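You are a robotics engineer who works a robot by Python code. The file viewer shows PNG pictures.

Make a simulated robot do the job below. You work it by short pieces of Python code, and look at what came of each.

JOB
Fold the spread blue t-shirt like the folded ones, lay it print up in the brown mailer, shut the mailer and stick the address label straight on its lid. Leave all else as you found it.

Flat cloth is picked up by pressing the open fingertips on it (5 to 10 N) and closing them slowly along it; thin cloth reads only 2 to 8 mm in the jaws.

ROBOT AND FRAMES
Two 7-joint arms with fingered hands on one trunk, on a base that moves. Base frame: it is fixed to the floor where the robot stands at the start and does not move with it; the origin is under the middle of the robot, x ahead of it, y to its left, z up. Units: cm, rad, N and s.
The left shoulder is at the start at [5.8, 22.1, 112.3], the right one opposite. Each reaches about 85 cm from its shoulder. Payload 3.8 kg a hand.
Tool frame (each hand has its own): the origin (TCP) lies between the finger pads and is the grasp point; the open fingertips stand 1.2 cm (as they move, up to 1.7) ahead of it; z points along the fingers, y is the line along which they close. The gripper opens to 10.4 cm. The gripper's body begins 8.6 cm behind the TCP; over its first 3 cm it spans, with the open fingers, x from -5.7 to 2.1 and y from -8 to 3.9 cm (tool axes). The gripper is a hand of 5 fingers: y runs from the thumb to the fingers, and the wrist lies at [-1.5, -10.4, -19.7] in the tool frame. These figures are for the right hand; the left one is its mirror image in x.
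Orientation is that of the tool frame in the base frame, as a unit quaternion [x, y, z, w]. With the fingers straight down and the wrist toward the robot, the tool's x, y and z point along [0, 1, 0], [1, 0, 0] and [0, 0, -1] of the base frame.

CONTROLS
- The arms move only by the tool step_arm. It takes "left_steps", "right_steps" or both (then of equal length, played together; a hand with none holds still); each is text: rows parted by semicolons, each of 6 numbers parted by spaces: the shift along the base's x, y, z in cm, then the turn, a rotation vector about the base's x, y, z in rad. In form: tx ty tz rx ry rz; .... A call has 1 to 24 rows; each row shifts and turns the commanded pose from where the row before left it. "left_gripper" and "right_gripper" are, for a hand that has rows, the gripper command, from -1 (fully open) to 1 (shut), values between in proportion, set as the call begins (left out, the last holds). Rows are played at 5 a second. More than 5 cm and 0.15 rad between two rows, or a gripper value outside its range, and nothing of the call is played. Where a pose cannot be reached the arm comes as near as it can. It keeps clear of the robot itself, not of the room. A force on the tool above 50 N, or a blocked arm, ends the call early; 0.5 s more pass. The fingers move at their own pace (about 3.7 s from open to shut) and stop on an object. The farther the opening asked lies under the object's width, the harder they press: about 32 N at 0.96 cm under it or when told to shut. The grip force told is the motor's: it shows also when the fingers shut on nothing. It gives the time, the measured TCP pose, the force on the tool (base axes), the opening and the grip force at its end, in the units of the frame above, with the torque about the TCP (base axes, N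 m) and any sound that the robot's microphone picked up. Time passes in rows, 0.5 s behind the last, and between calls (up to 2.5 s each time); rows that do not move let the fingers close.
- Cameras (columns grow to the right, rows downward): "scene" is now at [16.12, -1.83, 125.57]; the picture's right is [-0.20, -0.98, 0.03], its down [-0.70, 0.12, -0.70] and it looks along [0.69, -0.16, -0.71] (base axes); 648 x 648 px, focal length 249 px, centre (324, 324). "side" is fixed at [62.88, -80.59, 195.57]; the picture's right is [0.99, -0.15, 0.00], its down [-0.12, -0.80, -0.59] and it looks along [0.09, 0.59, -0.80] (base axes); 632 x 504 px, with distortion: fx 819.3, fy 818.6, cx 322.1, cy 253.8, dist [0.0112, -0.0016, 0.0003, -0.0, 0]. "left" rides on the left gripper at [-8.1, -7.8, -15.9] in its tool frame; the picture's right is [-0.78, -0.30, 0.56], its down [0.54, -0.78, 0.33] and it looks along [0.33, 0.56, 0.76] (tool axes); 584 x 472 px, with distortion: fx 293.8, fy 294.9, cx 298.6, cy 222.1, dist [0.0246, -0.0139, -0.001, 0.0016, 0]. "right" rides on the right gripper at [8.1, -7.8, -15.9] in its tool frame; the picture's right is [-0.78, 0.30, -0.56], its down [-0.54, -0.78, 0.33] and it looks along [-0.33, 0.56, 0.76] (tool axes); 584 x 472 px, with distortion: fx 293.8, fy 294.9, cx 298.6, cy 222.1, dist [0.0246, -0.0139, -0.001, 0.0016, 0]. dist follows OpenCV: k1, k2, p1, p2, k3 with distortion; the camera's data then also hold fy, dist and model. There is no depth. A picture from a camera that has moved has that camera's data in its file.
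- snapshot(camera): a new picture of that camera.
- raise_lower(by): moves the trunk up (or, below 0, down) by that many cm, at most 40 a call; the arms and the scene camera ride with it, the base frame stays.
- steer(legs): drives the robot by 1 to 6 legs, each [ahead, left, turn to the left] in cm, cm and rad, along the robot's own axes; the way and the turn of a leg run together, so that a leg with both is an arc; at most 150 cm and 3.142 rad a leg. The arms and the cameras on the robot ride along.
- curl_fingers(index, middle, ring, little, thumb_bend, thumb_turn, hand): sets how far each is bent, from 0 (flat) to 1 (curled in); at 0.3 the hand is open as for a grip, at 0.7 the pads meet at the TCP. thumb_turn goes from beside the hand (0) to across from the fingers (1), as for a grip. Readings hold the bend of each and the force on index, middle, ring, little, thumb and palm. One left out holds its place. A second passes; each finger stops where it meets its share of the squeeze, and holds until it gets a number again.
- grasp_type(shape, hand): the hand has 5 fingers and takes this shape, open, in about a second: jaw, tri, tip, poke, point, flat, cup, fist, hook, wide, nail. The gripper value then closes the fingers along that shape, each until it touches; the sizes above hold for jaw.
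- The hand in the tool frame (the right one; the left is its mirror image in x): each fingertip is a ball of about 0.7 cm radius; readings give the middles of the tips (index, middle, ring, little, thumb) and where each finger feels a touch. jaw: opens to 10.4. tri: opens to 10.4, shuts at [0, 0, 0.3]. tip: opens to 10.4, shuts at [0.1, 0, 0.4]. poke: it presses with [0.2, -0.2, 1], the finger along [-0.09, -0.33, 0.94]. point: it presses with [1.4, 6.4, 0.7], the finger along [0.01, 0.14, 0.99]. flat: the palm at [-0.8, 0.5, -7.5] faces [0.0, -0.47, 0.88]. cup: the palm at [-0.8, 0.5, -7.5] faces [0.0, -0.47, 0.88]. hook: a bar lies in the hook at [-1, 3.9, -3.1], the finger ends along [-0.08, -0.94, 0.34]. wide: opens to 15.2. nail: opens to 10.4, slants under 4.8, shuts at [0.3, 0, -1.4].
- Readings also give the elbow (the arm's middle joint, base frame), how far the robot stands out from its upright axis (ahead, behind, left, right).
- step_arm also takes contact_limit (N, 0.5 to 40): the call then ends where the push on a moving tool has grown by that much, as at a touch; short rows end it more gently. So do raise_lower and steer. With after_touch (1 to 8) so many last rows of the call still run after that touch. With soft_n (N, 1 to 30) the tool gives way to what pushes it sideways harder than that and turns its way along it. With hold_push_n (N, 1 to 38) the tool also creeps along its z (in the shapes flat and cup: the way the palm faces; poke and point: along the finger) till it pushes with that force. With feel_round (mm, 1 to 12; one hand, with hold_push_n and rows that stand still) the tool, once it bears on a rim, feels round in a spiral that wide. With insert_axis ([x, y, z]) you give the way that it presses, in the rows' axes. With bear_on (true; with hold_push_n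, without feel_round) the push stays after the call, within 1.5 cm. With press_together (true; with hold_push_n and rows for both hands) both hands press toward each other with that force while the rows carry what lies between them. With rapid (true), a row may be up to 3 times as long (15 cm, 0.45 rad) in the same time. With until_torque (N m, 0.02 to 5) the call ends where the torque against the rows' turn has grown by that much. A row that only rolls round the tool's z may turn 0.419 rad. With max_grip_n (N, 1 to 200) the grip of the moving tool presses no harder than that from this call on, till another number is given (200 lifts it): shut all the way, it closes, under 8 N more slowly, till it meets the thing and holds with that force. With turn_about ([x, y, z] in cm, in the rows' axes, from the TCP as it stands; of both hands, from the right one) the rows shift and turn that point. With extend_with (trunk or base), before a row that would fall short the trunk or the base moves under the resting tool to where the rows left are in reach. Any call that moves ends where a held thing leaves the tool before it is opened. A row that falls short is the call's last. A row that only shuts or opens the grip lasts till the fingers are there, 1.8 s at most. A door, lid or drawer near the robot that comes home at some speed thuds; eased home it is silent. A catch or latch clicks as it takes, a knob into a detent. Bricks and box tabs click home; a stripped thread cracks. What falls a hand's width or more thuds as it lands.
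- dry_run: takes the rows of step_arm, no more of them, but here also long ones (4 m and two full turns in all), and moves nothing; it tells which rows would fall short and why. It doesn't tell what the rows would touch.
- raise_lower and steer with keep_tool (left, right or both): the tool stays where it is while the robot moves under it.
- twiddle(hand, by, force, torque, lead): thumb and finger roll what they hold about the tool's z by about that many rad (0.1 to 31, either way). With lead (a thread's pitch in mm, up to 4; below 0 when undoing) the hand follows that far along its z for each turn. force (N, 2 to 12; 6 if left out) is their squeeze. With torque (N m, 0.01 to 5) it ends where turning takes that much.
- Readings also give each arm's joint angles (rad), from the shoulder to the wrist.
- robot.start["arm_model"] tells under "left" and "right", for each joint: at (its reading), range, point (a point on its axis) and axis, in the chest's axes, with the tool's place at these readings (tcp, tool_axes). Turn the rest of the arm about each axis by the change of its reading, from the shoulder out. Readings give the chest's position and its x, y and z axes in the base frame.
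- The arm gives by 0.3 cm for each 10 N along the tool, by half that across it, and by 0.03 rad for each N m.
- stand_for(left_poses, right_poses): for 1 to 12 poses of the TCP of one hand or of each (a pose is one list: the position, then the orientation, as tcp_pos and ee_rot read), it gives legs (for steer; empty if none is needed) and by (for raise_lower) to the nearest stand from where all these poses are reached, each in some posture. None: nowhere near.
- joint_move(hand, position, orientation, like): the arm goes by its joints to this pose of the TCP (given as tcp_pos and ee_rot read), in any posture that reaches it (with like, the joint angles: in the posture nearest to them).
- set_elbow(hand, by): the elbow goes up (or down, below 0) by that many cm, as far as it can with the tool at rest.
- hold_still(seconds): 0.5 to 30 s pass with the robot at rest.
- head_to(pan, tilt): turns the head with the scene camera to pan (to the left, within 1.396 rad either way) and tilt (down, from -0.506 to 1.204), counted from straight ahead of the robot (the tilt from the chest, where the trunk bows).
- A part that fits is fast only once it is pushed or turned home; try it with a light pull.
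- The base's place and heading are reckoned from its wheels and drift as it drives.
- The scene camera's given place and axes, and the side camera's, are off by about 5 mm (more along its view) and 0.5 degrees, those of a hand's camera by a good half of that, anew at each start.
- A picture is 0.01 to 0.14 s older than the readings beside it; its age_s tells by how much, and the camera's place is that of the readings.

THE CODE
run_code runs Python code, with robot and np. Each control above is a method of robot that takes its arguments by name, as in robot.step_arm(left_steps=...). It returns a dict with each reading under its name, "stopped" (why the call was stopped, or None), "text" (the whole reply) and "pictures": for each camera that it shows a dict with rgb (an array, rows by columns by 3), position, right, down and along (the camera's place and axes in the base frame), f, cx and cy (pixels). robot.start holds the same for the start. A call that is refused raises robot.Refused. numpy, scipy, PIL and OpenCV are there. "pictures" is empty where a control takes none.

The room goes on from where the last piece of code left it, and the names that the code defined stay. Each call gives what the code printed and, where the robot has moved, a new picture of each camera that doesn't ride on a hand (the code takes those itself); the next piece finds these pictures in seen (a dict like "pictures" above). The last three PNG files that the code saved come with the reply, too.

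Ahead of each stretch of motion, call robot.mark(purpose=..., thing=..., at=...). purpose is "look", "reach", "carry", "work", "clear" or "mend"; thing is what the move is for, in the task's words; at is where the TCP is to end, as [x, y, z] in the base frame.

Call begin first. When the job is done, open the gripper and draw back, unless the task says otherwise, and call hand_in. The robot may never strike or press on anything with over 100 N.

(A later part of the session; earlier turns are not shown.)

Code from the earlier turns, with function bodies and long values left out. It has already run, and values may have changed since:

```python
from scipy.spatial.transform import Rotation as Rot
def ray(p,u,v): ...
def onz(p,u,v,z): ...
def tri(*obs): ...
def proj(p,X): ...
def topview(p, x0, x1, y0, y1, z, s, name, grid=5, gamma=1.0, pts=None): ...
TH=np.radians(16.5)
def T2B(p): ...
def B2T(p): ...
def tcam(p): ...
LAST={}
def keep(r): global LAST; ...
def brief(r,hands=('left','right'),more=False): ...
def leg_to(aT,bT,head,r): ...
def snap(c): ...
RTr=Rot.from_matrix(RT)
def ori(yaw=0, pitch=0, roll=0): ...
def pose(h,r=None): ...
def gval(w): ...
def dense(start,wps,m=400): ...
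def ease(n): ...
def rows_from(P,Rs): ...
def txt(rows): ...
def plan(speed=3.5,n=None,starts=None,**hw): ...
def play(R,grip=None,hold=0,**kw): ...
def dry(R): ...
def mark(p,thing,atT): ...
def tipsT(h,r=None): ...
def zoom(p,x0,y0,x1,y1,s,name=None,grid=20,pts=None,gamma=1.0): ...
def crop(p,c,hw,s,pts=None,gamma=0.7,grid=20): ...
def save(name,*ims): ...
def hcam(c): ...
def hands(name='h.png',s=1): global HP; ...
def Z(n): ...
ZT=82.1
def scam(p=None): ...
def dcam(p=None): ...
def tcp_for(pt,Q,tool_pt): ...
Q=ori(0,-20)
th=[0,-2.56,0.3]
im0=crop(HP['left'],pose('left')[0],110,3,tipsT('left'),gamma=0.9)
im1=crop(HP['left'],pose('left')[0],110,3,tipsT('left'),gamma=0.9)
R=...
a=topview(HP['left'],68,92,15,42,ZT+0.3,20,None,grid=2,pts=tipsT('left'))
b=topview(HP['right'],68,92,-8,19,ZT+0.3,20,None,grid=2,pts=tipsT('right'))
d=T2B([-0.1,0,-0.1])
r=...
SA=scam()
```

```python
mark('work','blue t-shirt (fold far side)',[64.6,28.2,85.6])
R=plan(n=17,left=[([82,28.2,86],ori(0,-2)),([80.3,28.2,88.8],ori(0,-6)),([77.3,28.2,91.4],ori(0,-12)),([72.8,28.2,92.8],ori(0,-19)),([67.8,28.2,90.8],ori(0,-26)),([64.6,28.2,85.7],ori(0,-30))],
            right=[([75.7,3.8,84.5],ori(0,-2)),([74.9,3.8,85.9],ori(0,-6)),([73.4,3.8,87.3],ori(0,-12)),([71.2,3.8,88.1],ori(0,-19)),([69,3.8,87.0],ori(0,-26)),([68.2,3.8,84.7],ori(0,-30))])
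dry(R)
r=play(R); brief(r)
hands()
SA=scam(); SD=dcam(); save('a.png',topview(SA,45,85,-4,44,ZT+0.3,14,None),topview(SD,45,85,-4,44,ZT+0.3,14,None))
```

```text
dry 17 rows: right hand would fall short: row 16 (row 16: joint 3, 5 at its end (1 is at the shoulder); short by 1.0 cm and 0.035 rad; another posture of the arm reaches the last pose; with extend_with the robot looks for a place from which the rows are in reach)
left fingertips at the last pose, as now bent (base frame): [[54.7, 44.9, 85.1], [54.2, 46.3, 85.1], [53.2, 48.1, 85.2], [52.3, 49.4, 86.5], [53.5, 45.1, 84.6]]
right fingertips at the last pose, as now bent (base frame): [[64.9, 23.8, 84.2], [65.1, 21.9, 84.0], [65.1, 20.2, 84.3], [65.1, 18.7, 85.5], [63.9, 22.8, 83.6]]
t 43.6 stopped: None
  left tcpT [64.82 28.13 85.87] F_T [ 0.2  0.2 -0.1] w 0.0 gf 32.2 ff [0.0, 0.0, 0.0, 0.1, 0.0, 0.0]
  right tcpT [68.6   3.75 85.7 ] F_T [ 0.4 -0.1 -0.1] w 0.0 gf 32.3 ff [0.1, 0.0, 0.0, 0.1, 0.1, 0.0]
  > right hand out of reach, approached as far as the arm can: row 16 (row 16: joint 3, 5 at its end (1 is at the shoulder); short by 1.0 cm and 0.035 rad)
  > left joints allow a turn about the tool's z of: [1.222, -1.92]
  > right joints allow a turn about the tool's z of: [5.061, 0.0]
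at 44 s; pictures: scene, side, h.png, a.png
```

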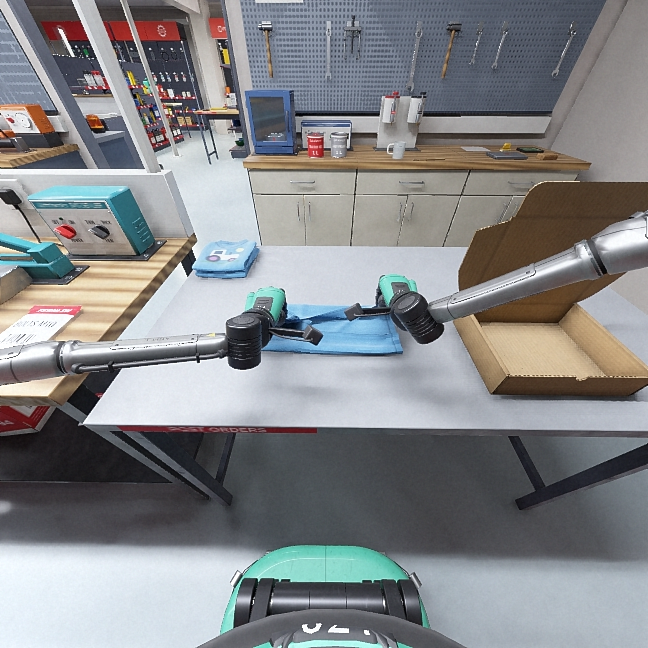

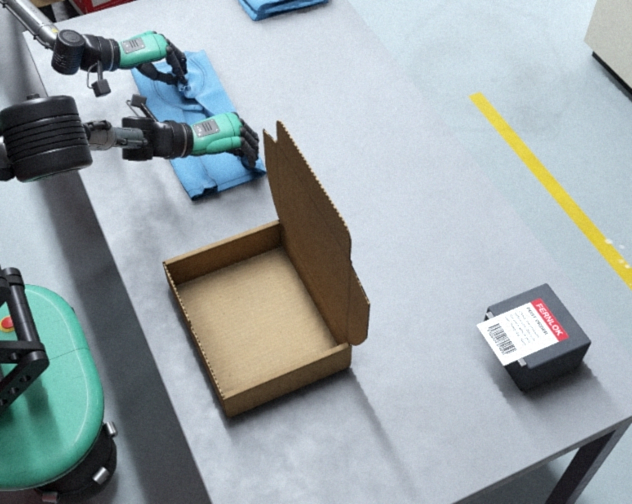

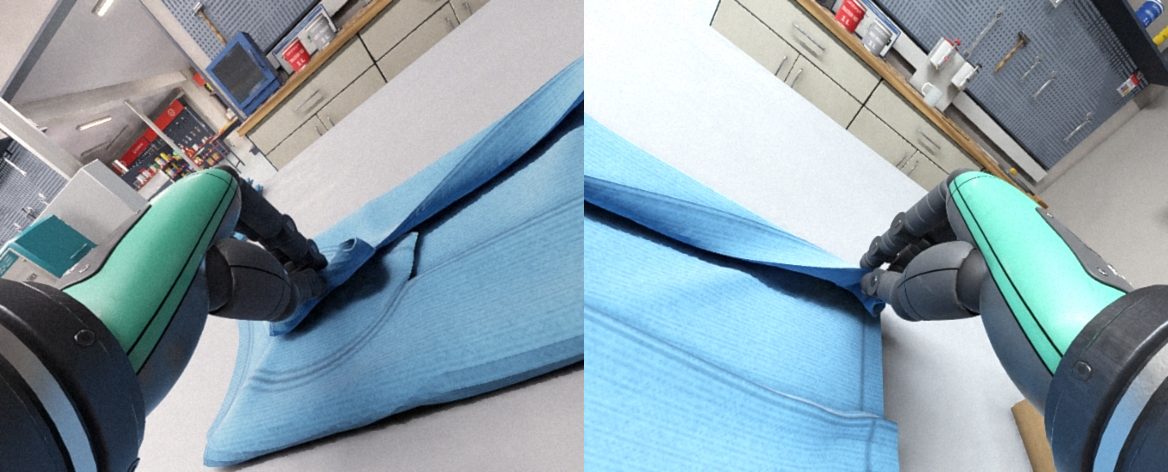

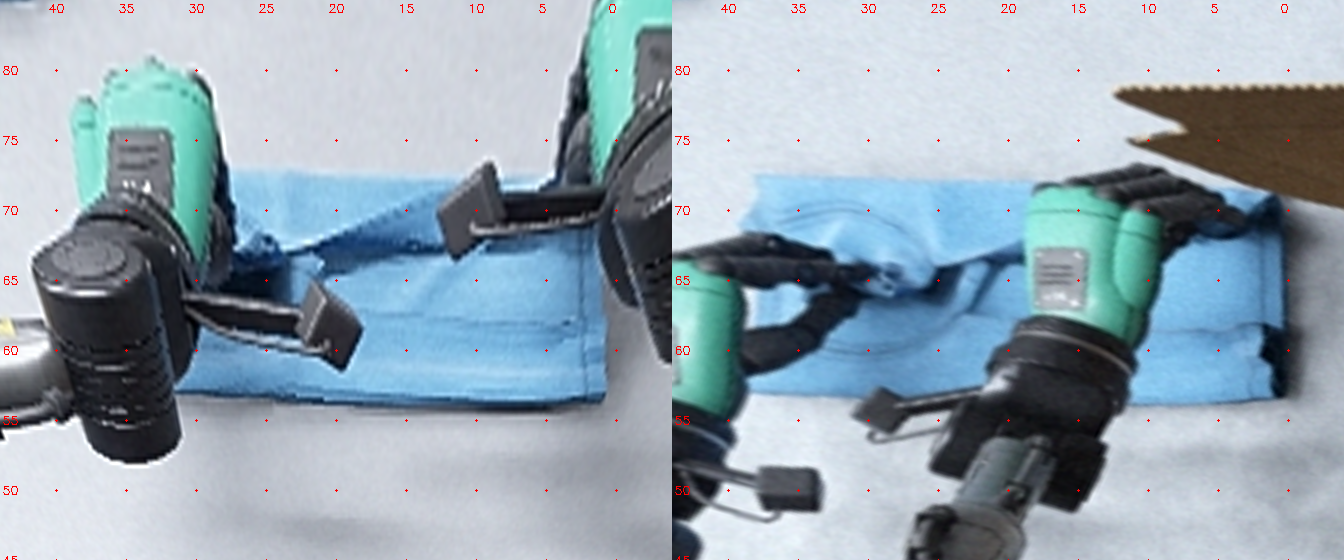

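```python
def dry(R,quiet=False):
    n=len(next(iter(R.values())))
    k=int(np.ceil(n/24))
    if k>1:
        R2={}
        for h,r in R.items():
            o=[]
            for i in range(0,n,k):
                q=Rot.identity()
                for x in r[i:i+k]: q=Rot.from_rotvec(x[3:])*q
                o.append(np.concatenate([r[i:i+k,:3].sum(0),q.as_rotvec()]))
            R2[h]=np.array(o)
        R=R2
    t=robot.dry_run(**{h+'_steps':txt(r) for h,r in R.items()})['text']
    ok='every row is in reach' in t
    if not quiet or not ok: print('dry',n,'rows:',t.split('\n')[0])
    return ok
def go(R,**kw):
    assert dry(R,True),'not played'
    return play(R,**kw)
mark('clear','blue t-shirt (let go of far side)',[62.4,27.6,85.4])
R=plan(n=7,left=[([62.4,27.6,85.4],ori(0,-12))],right=[([66.0,3.8,85.0],ori(0,-10))])
r=go(R,grip={'left':gval(3.6),'right':gval(3.6)},hold=1); brief(r,more=True)
hands()
SA=scam(); SD=dcam(); save('a.png',topview(SA,45,85,-4,44,ZT+0.3,14,None),topview(SD,45,85,-4,44,ZT+0.3,14,None))
```

```text
t 46.0 stopped: None
  left tcpT [62.44 27.6  85.51] F_T [0.1 0.1 0.1] w 3.67 gf 0.2 ff [0.1, 0.0, 0.1, 0.1, 0.0, 0.0]
     tips [[-0.55, 2.4, 0.5], [1.13, 2.49, 0.35], [2.71, 2.58, 0.0], [4.24, 2.78, -1.15], [-0.04, -2.6, 0.23]] q [1.566, 0.812, -1.662, 1.979, 0.52, -1.18, 1.428] elbowT [ 33.  58. 108.]
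  right tcpT [66.    3.81 85.06] F_T [0.6 0.1 0.2] w 3.6 gf 0.1 ff [0.0, 0.0, 0.0, 0.0, 0.0, 0.0]
     tips [[0.62, 2.52, 0.37], [-1.07, 2.51, 0.34], [-2.81, 2.59, 0.04], [-4.25, 2.81, -1.2], [0.0, -2.63, 0.28]] q [2.192, 0.557, -2.414, 1.84, -2.398, 0.784, -1.34] elbowT [ 36. -19. 122.]
  > left joints allow a turn about the tool's z of: [0.873, -1.92]
  > right joints allow a turn about the tool's z of: [3.316, -0.524]
at 46 s; pictures: scene, side, h.png, a.png
```

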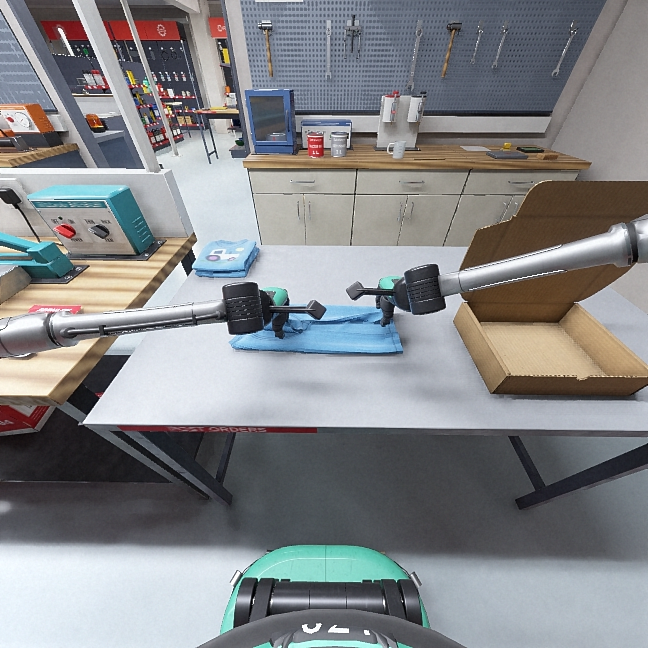

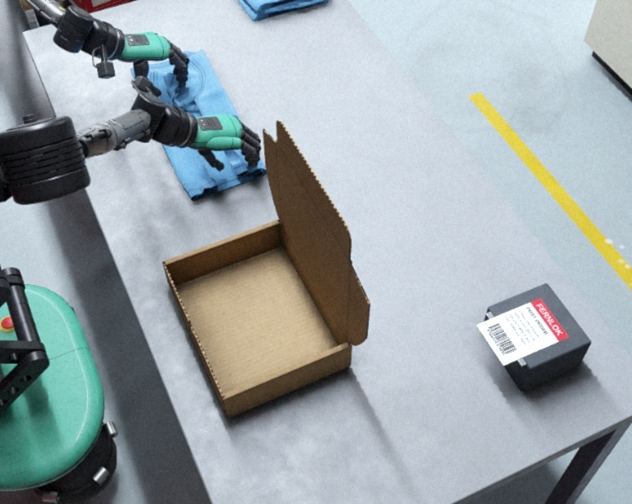

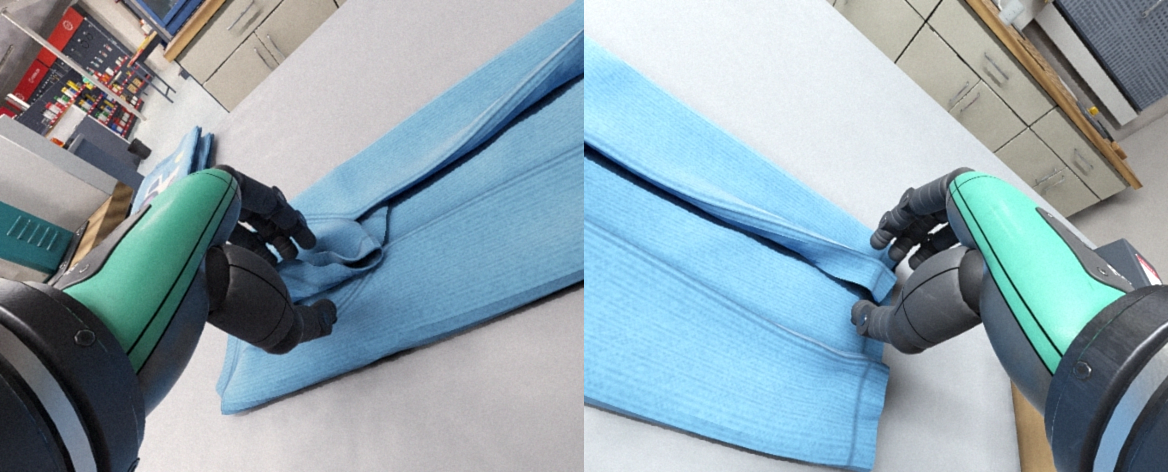

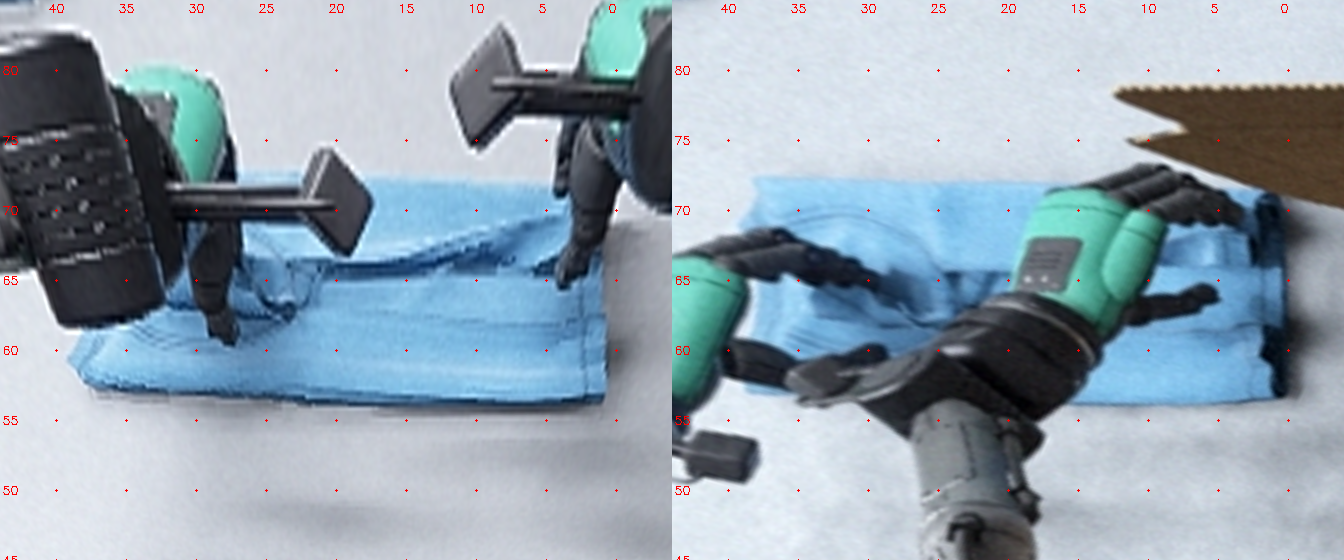

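```python
save('a.png',crop(HP['left'],pose('left')[0]+[0,-2,-1],105,3,None,gamma=1.2),crop(HP['right'],pose('right')[0]+[0,2,-1],105,3,None,gamma=1.2))
AM=robot.start['arm_model']
def chestT(r=None):
    r=r or LAST
    return B2T(r['chest position']), RTr.inv()*Rot.from_matrix(np.array(r['chest axes']).T)
def fk(h,q,ch=None,links=False):
    m=AM[h]; R=np.eye(3); t=np.zeros(3); pts=[];axs=[]
    for i in range(7):
        p=np.array(m['point'][i]); a=np.array(m['axis'][i]); a=a/np.linalg.norm(a)
        pts.append(R@p+t); axs.append(R@a)
        Ri=Rot.from_rotvec(a*(q[i]-m['at'][i])).as_matrix()
        t=t+R@(p-Ri@p); R=R@Ri
    cp,cR=ch or chestT(); C=cR.as_matrix()
    P=C@(R@np.array(m['tcp'])+t)+cp; Q=Rot.from_matrix(C@R@np.array(m['tool_axes']).T)
    if links: return P,Q,np.array(pts)@C.T+cp,np.array(axs)@C.T
    return P,Q
for h in ['left','right']:
    P,Q=fk(h,LAST[h+'_joint angles']); print(P.round(2),pose(h)[0].round(2),(Q*pose(h)[1].inv()).magnitude())
print(chestT()[0])
```

```text
[62.38 27.62 85.5 ] [62.44 27.6  85.51] 0.0026571424853054563
[65.93  3.79 85.06] [66.    3.81 85.06] 0.0016433930417907266
[  7.61052476  16.64389416 112.91      ]
at 46 s; pictures: a.png
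```

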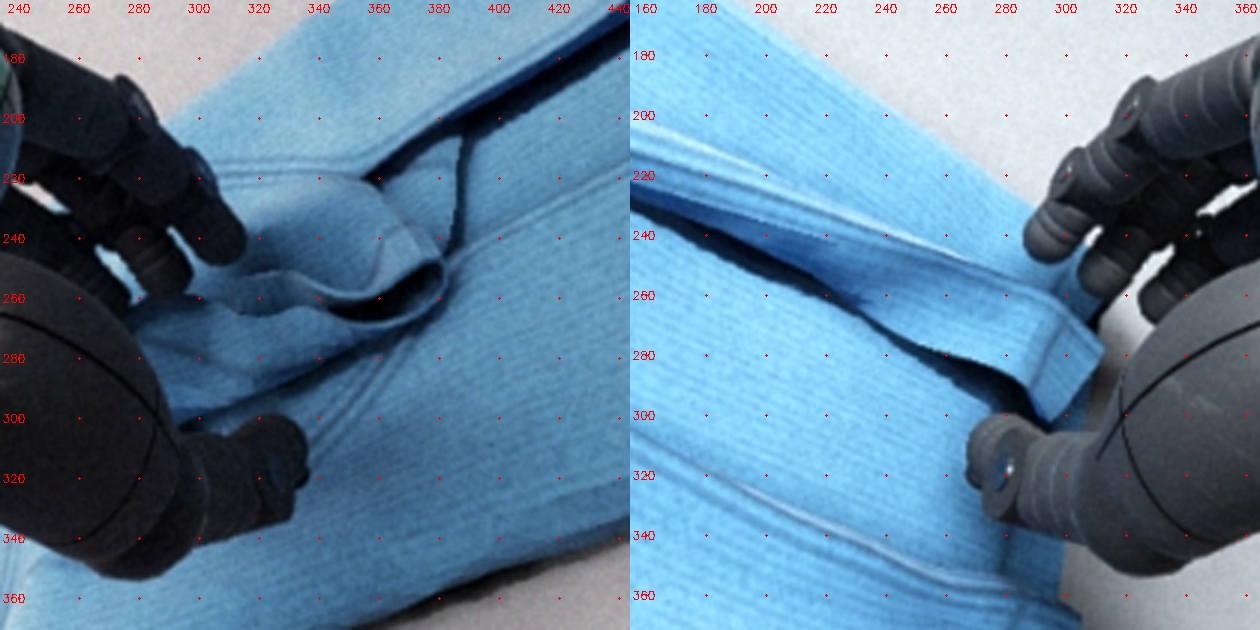

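```python
from scipy.optimize import least_squares
def ik(h,P,Q,q0,ch=None,wq=0.3,wm=1.0):
    rg=np.array(AM[h]['range']); q0=np.clip(np.array(q0,float),rg[:,0]+1e-3,rg[:,1]-1e-3); ch=ch or chestT()
    def f(q):
        p,R,pts,_=fk(h,q,ch,True)
        m=np.maximum(0,0.5-np.minimum(q-rg[:,0],rg[:,1]-q))
        return np.concatenate([(p-P)*3,(R*Q.inv()).as_rotvec()*90,wq*(q-q0),wm*m])
    s=least_squares(f,q0,bounds=(rg[:,0],rg[:,1]),max_nfev=80)
    p,R,pts,_=fk(h,s.x,ch,True)
    return s.x,np.linalg.norm(p-P),(R*Q.inv()).magnitude(),pts
def chest_at(a,b,z=112.9,yaw=0):
    c=chestT(); return np.array([a+1.9*np.cos(np.radians(yaw)),b+1.9*np.sin(np.radians(yaw)),z]),Rot.from_euler('z',yaw,degrees=True)*c[1]
def trace(h,seq,q0,ch):
    q=q0
    for P,Q in seq:
        q,e,er,pts=ik(h,np.array(P,float),Q,q,ch)
        print('  ',h,np.round(P,1),q.round(2),'err',round(e,1),round(er,2),'elbow',pts[3].round(0),'wrist',pts[5].round(0))
def oriw(yaw,tilt):  # yaw, then tilt about the table's a axis (tilt>0: fingers point left)
    return Rot.from_euler('x',tilt,degrees=True)*ori(yaw)
ch=chest_at(14,14)
seqR=[([58.3,36.8,83],oriw(90,0)),([58.3,20,100],oriw(90,15)),([58.3,3.5,86],oriw(90,25)),([64,3,83],oriw(90,0))]
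seqL=[([69,36.8,83],oriw(-90,0)),([69,20,100],oriw(-90,15)),([69,3.5,86],oriw(-90,25)),([64,18,83],oriw(-90,0))]
trace('right',seqR,LAST['right_joint angles'],ch)
trace('right',seqR,[1.3,0.5,-1.2,1.5,0.6,-1.1,0.6],ch)
trace('left',seqL,LAST['left_joint angles'],ch)
```

```text
right [58.3 36.8 83. ] [ 1.9  -0.04 -2.02  1.52 -1.57  0.46 -3.  ] err 2.6 0.15 elbow [ 49.  -4. 116.] wrist [ 54.  26. 102.]
   right [ 58.3  20.  100. ] [ 2.08  0.68 -1.82  2.13 -1.57  0.5  -3.  ] err 4.4 0.24 elbow [ 43. -24. 120.] wrist [ 51.   7. 115.]
   right [58.3  3.5 86. ] [ 2.17  0.84 -2.57  1.79 -2.86 -0.73 -2.13] err 1.7 0.05 elbow [ 40. -29. 119.] wrist [ 61. -14.  98.]
   right [64  3 83] [ 2.1   0.54 -2.57  1.59 -2.86 -0.55 -2.02] err 5.1 0.24 elbow [ 45. -22. 119.] wrist [65. -8. 97.]
   right [58.3 36.8 83. ] [ 1.28 -0.05 -1.29  1.26  1.27 -1.09 -0.39] err 0.0 0.0 elbow [ 46.  -4. 100.] wrist [ 60.  26. 103.]
   right [ 58.3  20.  100. ] [ 1.25  0.5  -0.88  1.85  1.61 -1.25 -0.42] err 0.0 0.0 elbow [ 44. -20. 101.] wrist [ 60.   5. 116.]
   right [58.3  3.5 86. ] [ 0.63  0.89 -0.55  1.84  1.93 -1.17 -1.13] err 0.0 0.0 elbow [ 31. -30.  96.] wrist [ 60. -14.  99.]
   right [64  3 83] [ 0.97  0.7  -0.8   1.65  1.52 -1.38 -0.91] err 0.0 0.0 elbow [ 38. -25.  97.] wrist [ 65.  -7. 103.]
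   left [69.  36.8 83. ] [ 1.18  0.83 -0.97  1.31  1.78 -1.4  -1.25] err 0.0 0.0 elbow [ 39.  56. 102.] wrist [ 70.  47. 103.]
   left [ 69  20 100] [ 1.72  0.45 -1.25  1.31  1.72 -1.57 -0.7 ] err 0.0 0.0 elbow [ 47.  46. 113.] wrist [ 70.  25. 122.]
   left [69.   3.5 86. ] [ 1.63 -0.16 -1.5   0.75  1.57 -1.39 -0.68] err 0.0 0.0 elbow [ 48.  29. 109.] wrist [ 70.   5. 108.]
   left [64 18 83] [ 1.35  0.67 -1.33  1.61  1.71 -1.09 -0.79] err 0.0 0.0 elbow [ 43.  52. 104.] wrist [ 65.  28. 103.]
at 46 s; pictures: none, as the robot has not moved
```

```python
fl=[-0.55,2.45,0.42]; fr=[0.62,2.5,0.37]
Ql=ori(0,8); Qr=ori(0,6)
mark('clear','blue t-shirt (smooth far side on the way out)',[60,36,95])
R=plan(n=18,left=[(tcp_for([64.8,25,84.9],ori(0,0),fl),ori(0,0)),(tcp_for([63,24.8,84.55],Ql,fl),Ql),(tcp_for([60.5,26,84.5],Ql,fl),Ql),(tcp_for([58.6,27.5,84.8],Ql,fl),Ql),([56.5,30,88],ori(-8,4)),([58,35,94],ori(-30,0))],
            right=[(tcp_for([69,5.6,84.2],ori(0,0),fr),ori(0,0)),(tcp_for([67.5,5.8,83.75],Qr,fr),Qr),(tcp_for([65.5,5.8,83.7],Qr,fr),Qr),(tcp_for([63.8,5.8,84.0],Qr,fr),Qr),([59,6.5,88],ori(0,4)),([54,8,96],ori(15,0))])
r=go(R); brief(r,more=True)
hands()
SA=scam(); SD=dcam(); save('a.png',topview(SA,45,85,-4,44,ZT+0.3,14,None),topview(SD,45,85,-4,44,ZT+0.3,14,None))
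```

```text
t 50.3 stopped: None
  left tcpT [58.06 35.05 93.99] F_T [ 0.2 -0.1  0.5] w 3.67 gf 0.0 ff [0.0, 0.1, 0.0, 0.0, 0.1, 0.1]
     tips [[-0.55, 2.4, 0.5], [1.06, 2.6, 0.4], [2.71, 2.58, 0.0], [4.24, 2.78, -1.15], [-0.04, -2.6, 0.23]] q [1.731, 1.152, -1.513, 2.009, 1.353, -1.012, 0.398] elbowT [ 26.  64. 112.]
  right tcpT [54.    7.98 95.94] F_T [ 0.2 -0.1 -0.2] w 3.6 gf 0.1 ff [0.0, 0.0, 0.0, 0.0, 0.0, 0.0]
     tips [[0.62, 2.52, 0.37], [-1.07, 2.51, 0.34], [-2.81, 2.59, 0.04], [-4.25, 2.81, -1.2], [0.0, -2.63, 0.28]] q [2.334, 0.822, -2.077, 2.175, -1.885, 1.009, -1.939] elbowT [ 31. -25. 123.]
  > left joints allow a turn about the tool's z of: [3.142, -2.967]
  > right joints allow a turn about the tool's z of: [5.585, -0.524]
at 50 s; pictures: scene, side, h.png, a.png
```

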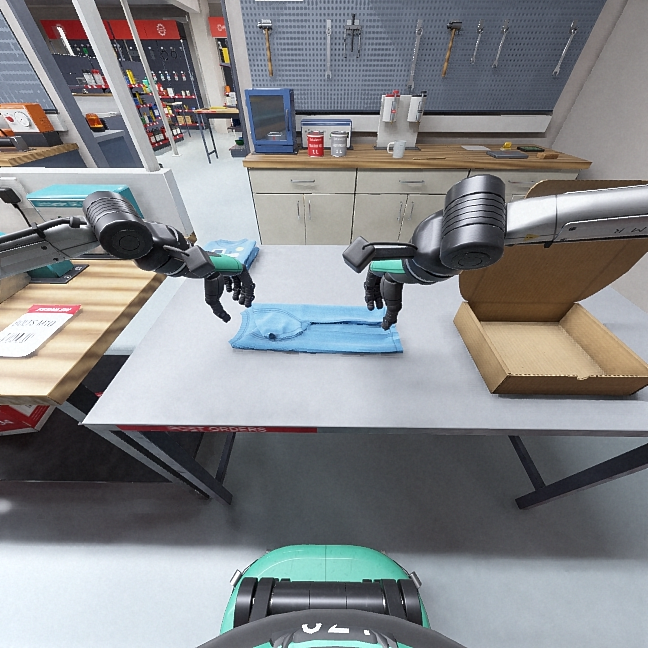

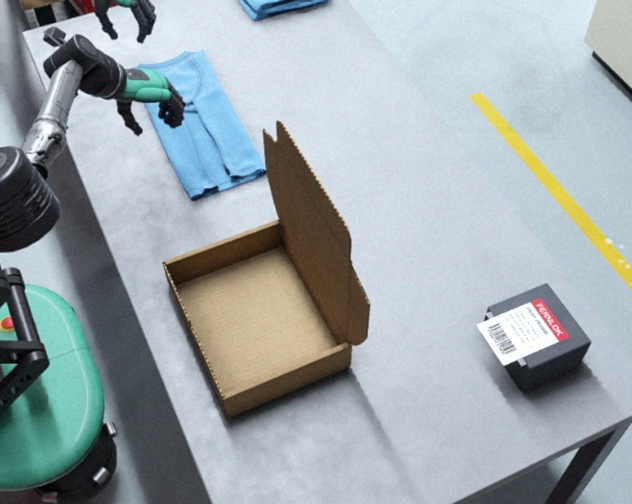

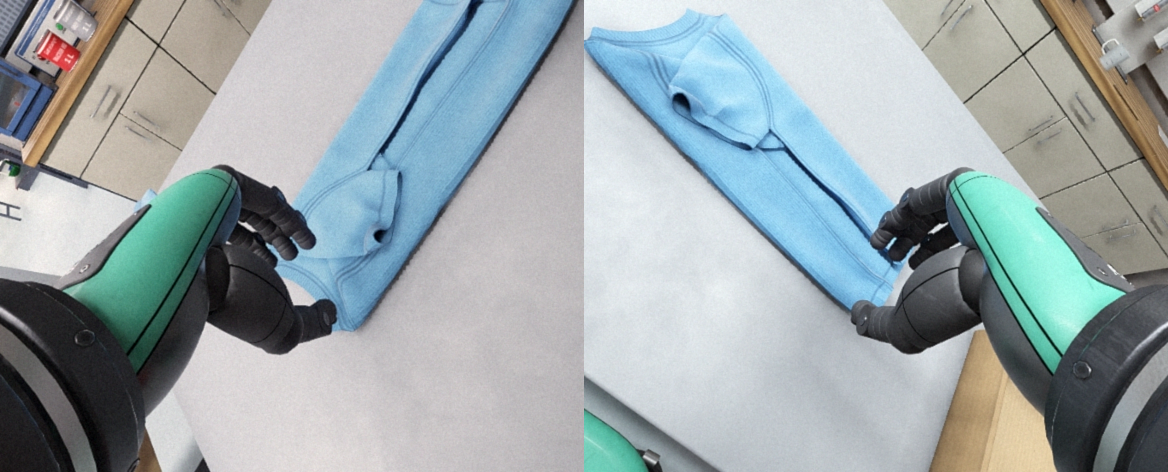

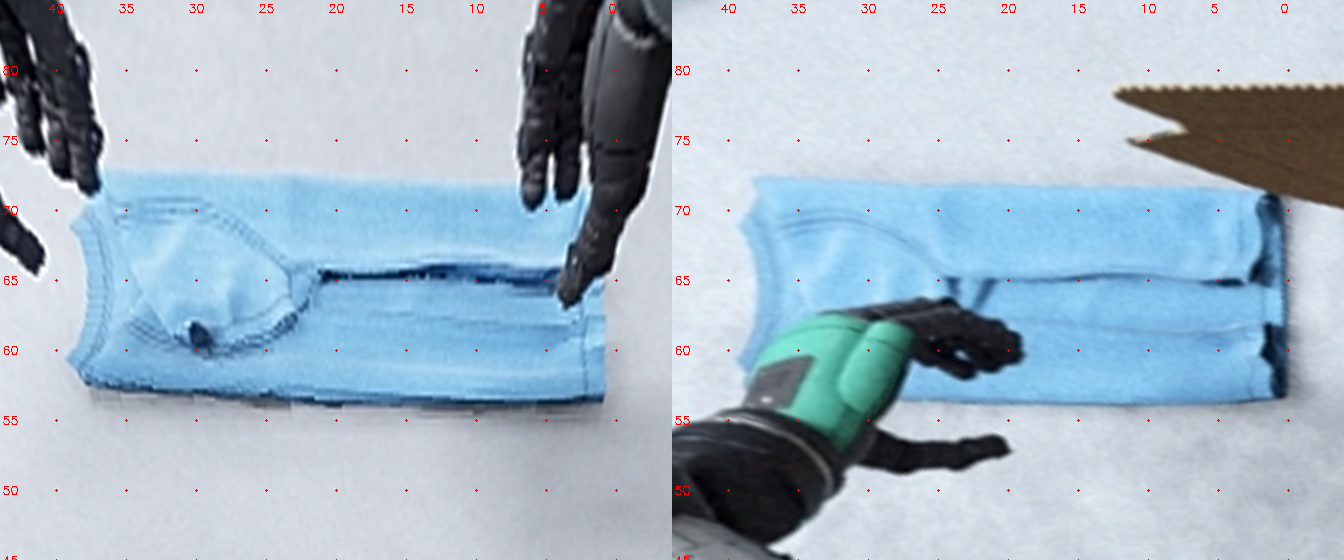

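```python
mark('reach','blue t-shirt (shoulders)',[69.5,37,88])
r=keep(robot.steer(legs=[leg_to(14,14.5,TH,LAST)])); brief(r); print(r['robot x, y, heading'],r['stands out'])
R=plan(left=[([68.5,36,92],ori(-65)),([69.8,37,87],ori(-90))])
r=go(R); brief(r,['left'],more=True)
def qB(Q): return [float(v) for v in (RTr*Q).as_quat()]
def pB(P): return [float(v) for v in T2B(P)]
Pt=np.array([56,27,95.]); Qt=ori(75)
q1,e,er,pts=ik('right',Pt,Qt,[1.3,0.2,-1.3,1.5,1.2,-1.1,-0.3]); print(q1.round(2),e,er,pts[3])
q0=np.array(LAST['right_joint angles'])
for s in np.linspace(0,1,9): print(fk('right',q0+(q1-q0)*s)[0].round(0),end=' ')
```

```text
t 52.0 stopped: None
  left tcpT [66.17 32.73 93.88] F_T [0.1 0.3 0.3] w 3.67 gf 0.1 ff [0.1, 0.1, 0.0, 0.0, 0.1, 0.0]
  right tcpT [62.19  5.71 95.87] F_T [0.5 0.2 0. ] w 3.6 gf 0.0 ff [0.0, 0.0, 0.0, 0.0, 0.0, 0.0]
[8.92, 17.47, 0.295] [59.0, 39.0, 54.0, 49.0]
t 54.7 stopped: None
  left tcpT [69.71 37.   87.04] F_T [0.1 0.2 0.3] w 3.67 gf 0.0 ff [0.0, 0.0, 0.0, 0.0, 0.0, 0.0]
     tips [[-0.55, 2.4, 0.5], [1.06, 2.6, 0.4], [2.71, 2.58, 0.0], [4.24, 2.78, -1.15], [-0.04, -2.6, 0.23]] q [1.527, 0.883, -1.403, 1.288, 2.061, -1.314, -1.276] elbowT [ 40.  57. 108.]
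  > left joints allow a turn about the tool's z of: [1.745, -4.014]
[ 1.4   0.3  -1.16  1.83  1.25 -1.29  0.11] 0.000270101545129828 7.416235202583507e-06 [ 47.25063794 -13.62548799 103.78548583]
[62.  6. 96.] [56. 18. 98.] [ 52.  27. 105.] [ 55.  32. 114.] [ 61.  32. 119.] [ 68.  30. 116.] [ 70.  29. 109.] [ 66.  28. 100.] [56. 27. 95.]
at 55 s; pictures: scene, side
```

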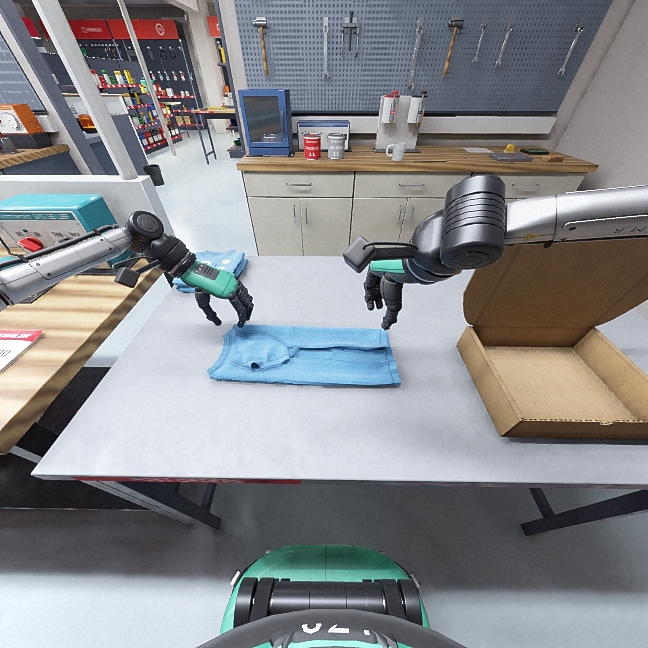

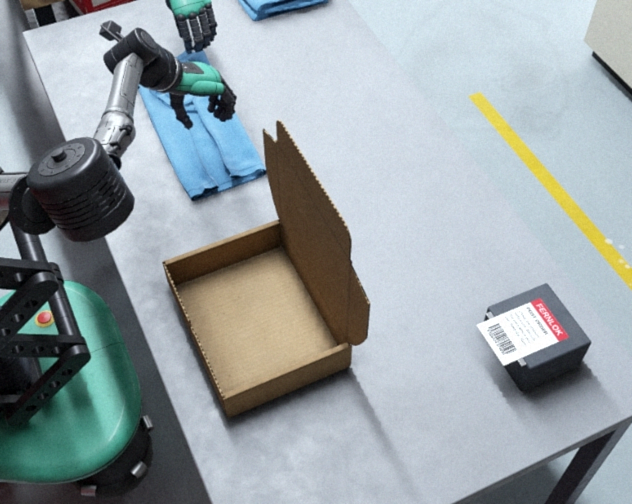

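```python
Pt=np.array([57,18,94.]); Qt=ori(65)
q1,e,er,pts=ik('right',Pt,Qt,[1.4,0.5,-1.3,1.8,1.1,-1.2,0.1]); print(q1.round(2),e,er,pts[3])
path=np.array([fk('right',q0+(q1-q0)*s)[0] for s in np.linspace(0,1,9)]); print(path.round(0).tolist())
assert path[:,1].max()<28.5 and path[:,2].min()>90
r=keep(robot.joint_move(hand='right',position=pB(Pt),orientation=qB(Qt),like=[float(v) for v in q1])); brief(r,more=True)
R=plan(right=[([58.5,29,90.5],ori(83)),([59,36.6,86.5],ori(90))])
r=go(R); brief(r,more=True)
hands()
a=topview(HP['left'],52,78,26,46,ZT+0.5,24,None,grid=2,pts=tipsT('left'))
b=topview(HP['right'],52,78,26,46,ZT+0.2,24,None,grid=2,pts=tipsT('right'))
save('b.png',a,b)
```

```text
[ 1.4   0.62 -1.18  2.04  1.27 -1.23  0.22] 0.00026936088583429693 4.5847731641162885e-06 [ 44.16184874 -22.24351334 104.75858612]
[[62.0, 6.0, 96.0], [55.0, 17.0, 98.0], [52.0, 25.0, 105.0], [54.0, 28.0, 114.0], [61.0, 28.0, 118.0], [67.0, 24.0, 116.0], [70.0, 21.0, 108.0], [66.0, 19.0, 99.0], [57.0, 18.0, 94.0]]
t 59.0 stopped: None
  left tcpT [69.63 37.02 87.01] F_T [ 0.1 -0.   0.4] w 3.67 gf 0.1 ff [0.1, 0.0, 0.0, 0.0, 0.0, 0.0]
     tips [[-0.55, 2.4, 0.5], [1.06, 2.6, 0.4], [2.71, 2.58, 0.0], [4.24, 2.78, -1.15], [-0.04, -2.6, 0.23]] q [1.527, 0.887, -1.403, 1.292, 2.061, -1.311, -1.274] elbowT [ 40.  57. 108.]
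  right tcpT [56.99 18.03 93.98] F_T [-0.2  0.2  0.1] w 3.6 gf 0.1 ff [0.0, 0.0, 0.0, 0.1, 0.0, 0.0]
     tips [[0.62, 2.52, 0.37], [-1.07, 2.51, 0.34], [-2.81, 2.59, 0.04], [-4.25, 2.81, -1.2], [0.0, -2.63, 0.28]] q [1.401, 0.614, -1.178, 2.04, 1.264, -1.232, 0.222] elbowT [ 44. -22. 105.]
t 60.9 stopped: None
  left tcpT [69.63 37.02 87.02] F_T [0.1 0.3 0.2] w 3.67 gf 0.2 ff [0.0, 0.0, 0.0, 0.0, 0.0, 0.1]
     tips [[-0.55, 2.4, 0.5], [1.06, 2.6, 0.4], [2.71, 2.58, 0.0], [4.24, 2.78, -1.15], [-0.04, -2.6, 0.23]] q [1.527, 0.887, -1.403, 1.292, 2.061, -1.311, -1.274] elbowT [ 40.  57. 108.]
  right tcpT [58.98 36.55 86.48] F_T [ 0.4 -0.   0. ] w 3.6 gf 0.0 ff [0.1, 0.0, 0.1, 0.1, 0.0, 0.0]
     tips [[0.62, 2.52, 0.37], [-1.07, 2.51, 0.34], [-2.81, 2.59, 0.04], [-4.25, 2.81, -1.2], [0.0, -2.63, 0.28]] q [1.389, -0.035, -1.312, 1.271, 1.384, -1.108, -0.379] elbowT [ 47.  -4. 103.]
  > right joints allow a turn about the tool's z of: [1.92, -0.698]
at 61 s; pictures: scene, side, h.png, b.png
```

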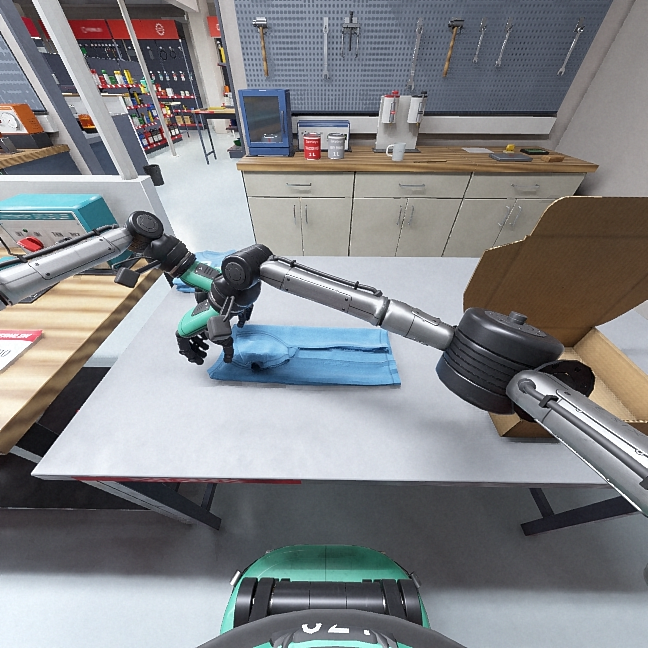

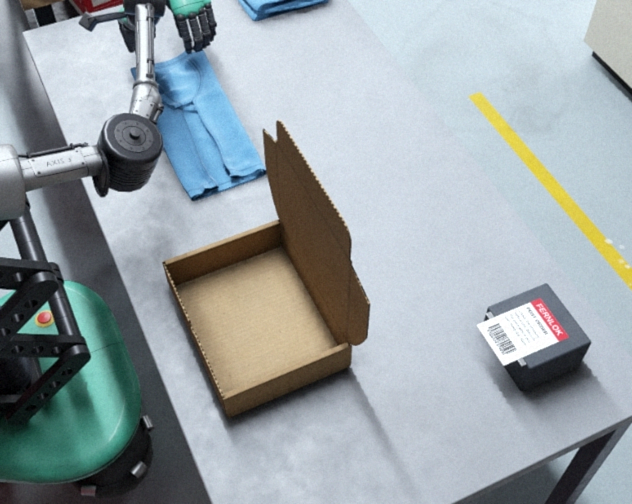

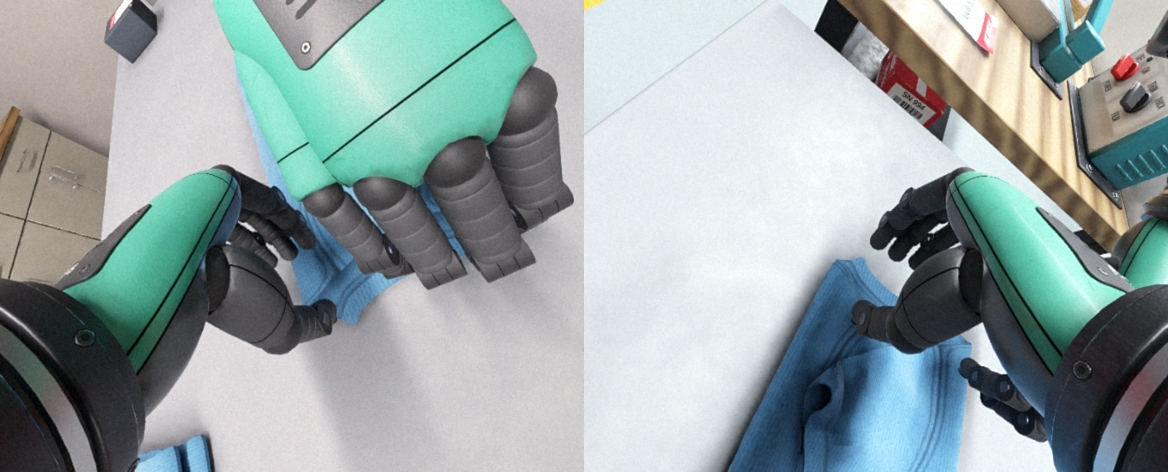

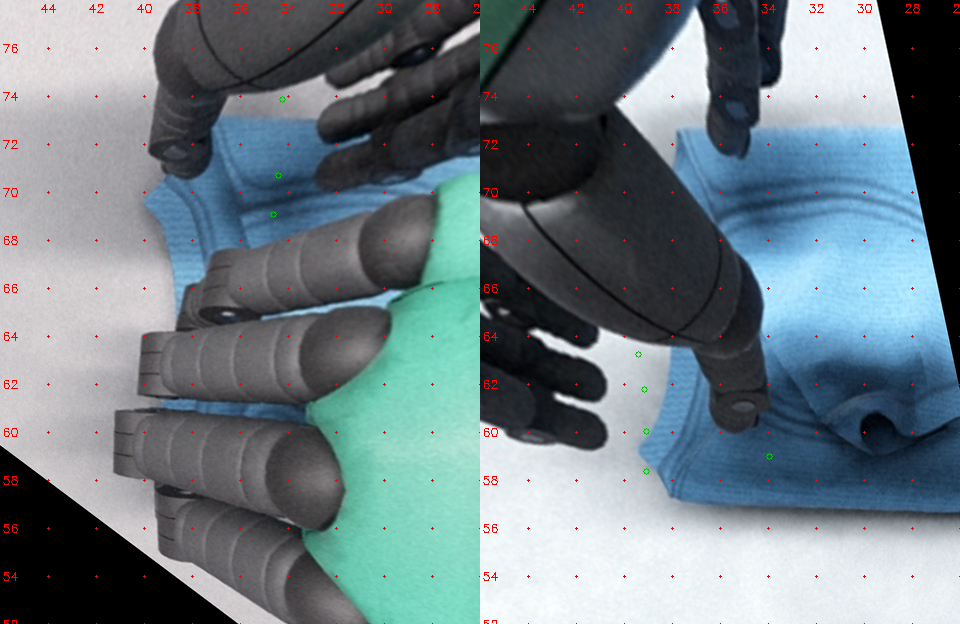

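```python
mark('reach','blue t-shirt (shoulders)',[70.1,37.2,83.4])
R=plan(n=4,left=[([70.1,37.2,84.0],ori(-90))],right=[([58.9,36.7,83.8],ori(90))])
r=go(R); brief(r)
mark('work','blue t-shirt (pinch shoulders)',[70.1,37.2,83.3])
def press(hs,N,n=6,tries=3):
    for i in range(tries):
        r=keep(robot.step_arm(**{h+'_steps':Z(n if i==0 else 4) for h in hs},hold_push_n=N))
        if min(r[h+'_contact_force'][2] for h in hs)>=0.7*N: break
    brief(r,hs); return min(r[h+'_contact_force'][2] for h in hs)>=0.7*N
assert press(['left','right'],7)
hands(None); im0=np.hstack([crop(HP[h],pose(h)[0],80,3,None,gamma=0.8) for h in ['left','right']])
r=keep(robot.step_arm(left_steps=Z(5),right_steps=Z(5),hold_push_n=7,left_gripper=1,right_gripper=1)); brief(r)
hands(None); im1=np.hstack([crop(HP[h],pose(h)[0],80,3,None,gamma=0.8) for h in ['left','right']])
save('b.png',np.vstack([im0,im1]))
SA=scam(); SD=dcam(); save('a.png',topview(SA,45,85,-4,44,ZT+0.3,14,None),topview(SD,45,85,-4,44,ZT+0.3,14,None))
```

```text
t 62.2 stopped: None
  left tcpT [70.12 37.24 84.  ] F_T [-0.3  0.2  0.5] w 3.67 gf 0.2 ff [0.0, 0.1, 0.0, 0.0, 0.1, 0.0]
  right tcpT [58.91 36.72 83.83] F_T [ 0.3  0.  -0.3] w 3.6 gf 0.1 ff [0.1, 0.0, 0.0, 0.1, 0.0, 0.0]
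  > left joints allow a turn about the tool's z of: [1.745, -1.571]
  > right joints allow a turn about the tool's z of: [1.92, -0.698]
t 63.9 stopped: None
  left tcpT [70.12 37.15 83.52] F_T [1.  0.6 6.6] w 3.5 gf 0.0 ff [0.1, 0.0, 0.1, 0.1, 0.0, 0.0]
  right tcpT [58.86 36.7  82.84] F_T [ 0.  -0.6  6.2] w 3.65 gf 0.0 ff [0.0, 0.0, 0.0, 0.1, 0.0, 0.0]
  > left_mean force: [0.47, 0.3, 4.03]
  > right_mean force: [0.19, -0.17, 3.23]
  > left joints allow a turn about the tool's z of: [1.745, -1.745]
  > right joints allow a turn about the tool's z of: [1.92, -0.698]
t 67.0 stopped: None
  left tcpT [70.14 37.11 83.4 ] F_T [ 0.2 -0.4  7.5] w 0.0 gf 31.8 ff [0.1, 0.0, 0.0, 0.1, 0.0, 0.0]
  right tcpT [58.81 36.8  82.77] F_T [ 0.3 -0.6  6.8] w 0.0 gf 32.1 ff [0.0, 0.0, 0.0, 0.0, 0.0, 0.1]
  > left_mean force: [-0.19, -0.4, 6.3]
  > right_mean force: [0.39, -0.49, 6.65]
  > left joints allow a turn about the tool's z of: [1.745, -1.745]
  > right joints allow a turn about the tool's z of: [1.92, -0.698]
at 67 s; pictures: scene, side, b.png, a.png
```

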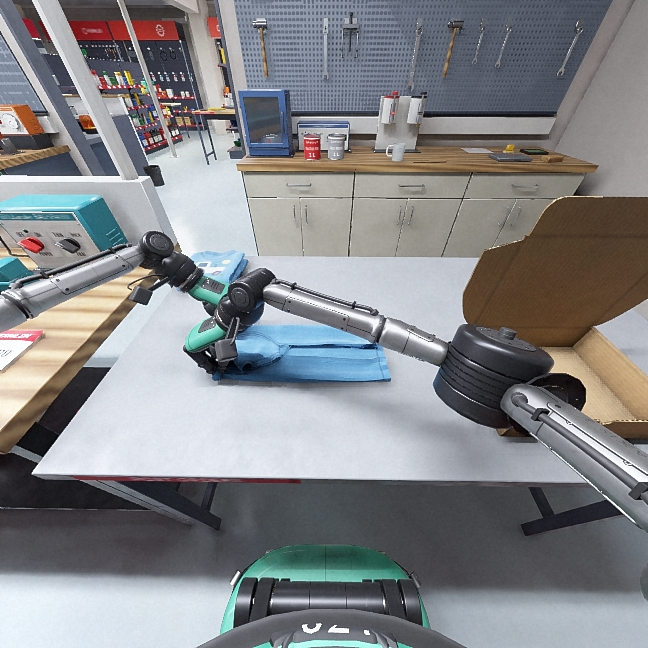

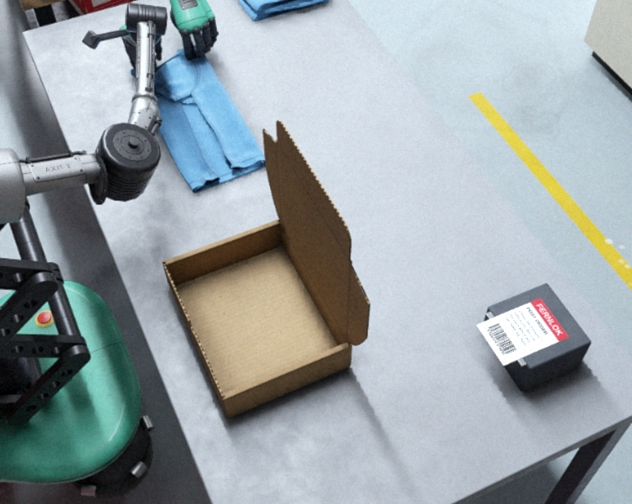

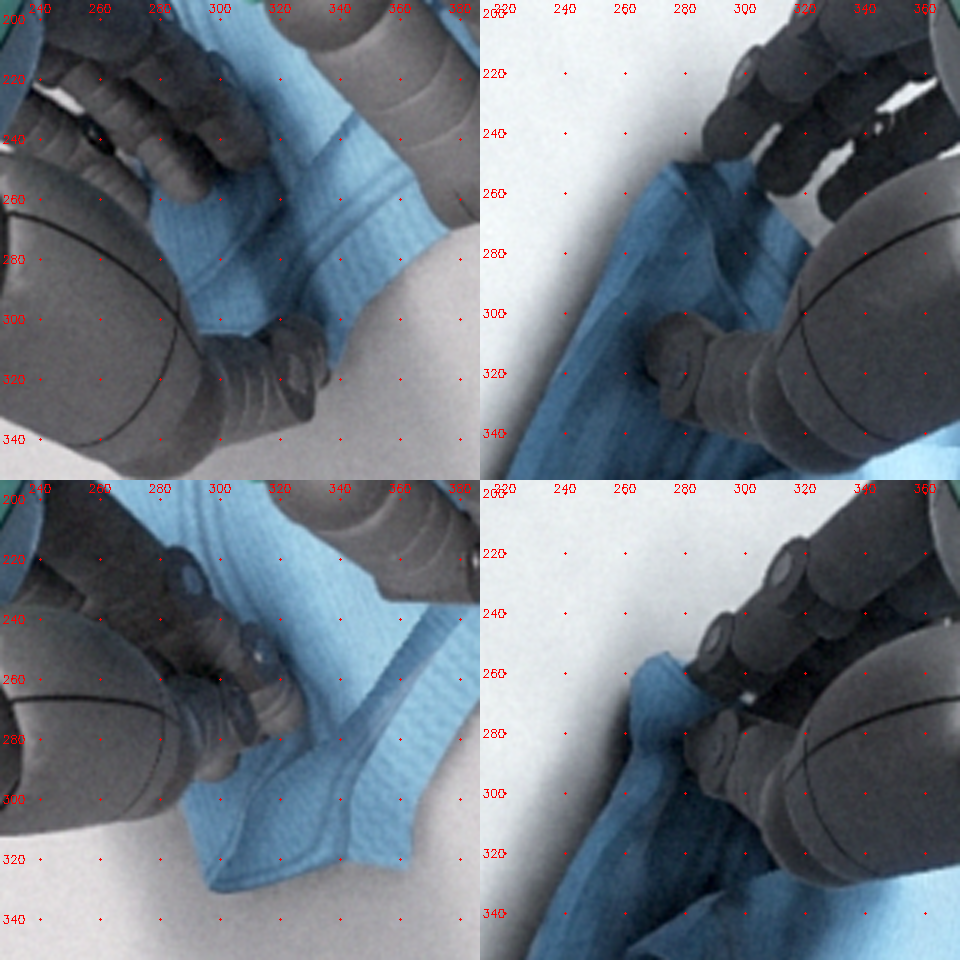

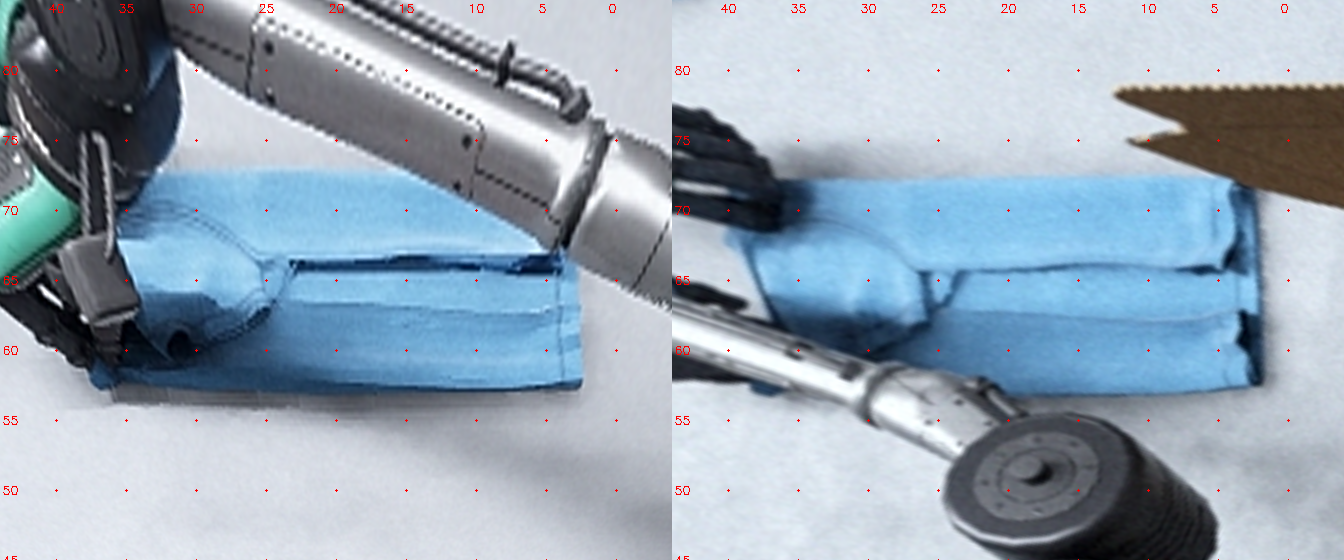

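```python
mark('work','blue t-shirt (fold in half)',[70.1,36.6,86.6])
R=plan(n=4,left=[([70.1,36.6,86.6],oriw(-90,2))],right=[([58.85,36.3,86.0],oriw(90,2))])
r=go(R); brief(r,more=True)
hands()
```

```text
t 68.3 stopped: None
  left tcpT [70.14 36.74 86.2 ] F_T [-0.1  0.2  0. ] w 0.0 gf 20.2 ff [0.1, 0.0, 0.0, 0.0, 0.0, 0.0]
     tips [[-0.76, 0.43, 0.5], [1.07, -0.05, 0.3], [2.73, 0.21, 0.02], [4.34, 0.43, -1.14], [0.12, -0.04, 0.21]] q [1.515, 0.853, -1.391, 1.276, 2.002, -1.314, -1.251] elbowT [ 40.  57. 108.]
  right tcpT [58.98 36.26 85.61] F_T [ 0.6 -0.1  0. ] w 0.0 gf 31.9 ff [0.1, 0.1, 0.0, 0.0, 0.0, 0.0]
     tips [[0.57, 0.33, 0.42], [-1.16, 0.24, 0.38], [-2.82, -0.11, -0.03], [-4.21, 0.18, -1.16], [-0.09, -0.62, 0.14]] q [1.347, -0.003, -1.299, 1.306, 1.358, -1.077, -0.382] elbowT [ 47.  -5. 102.]
  > left joints allow a turn about the tool's z of: [1.745, -1.745]
  > right joints allow a turn about the tool's z of: [1.92, -0.873]
at 68 s; pictures: scene, side, h.png
```

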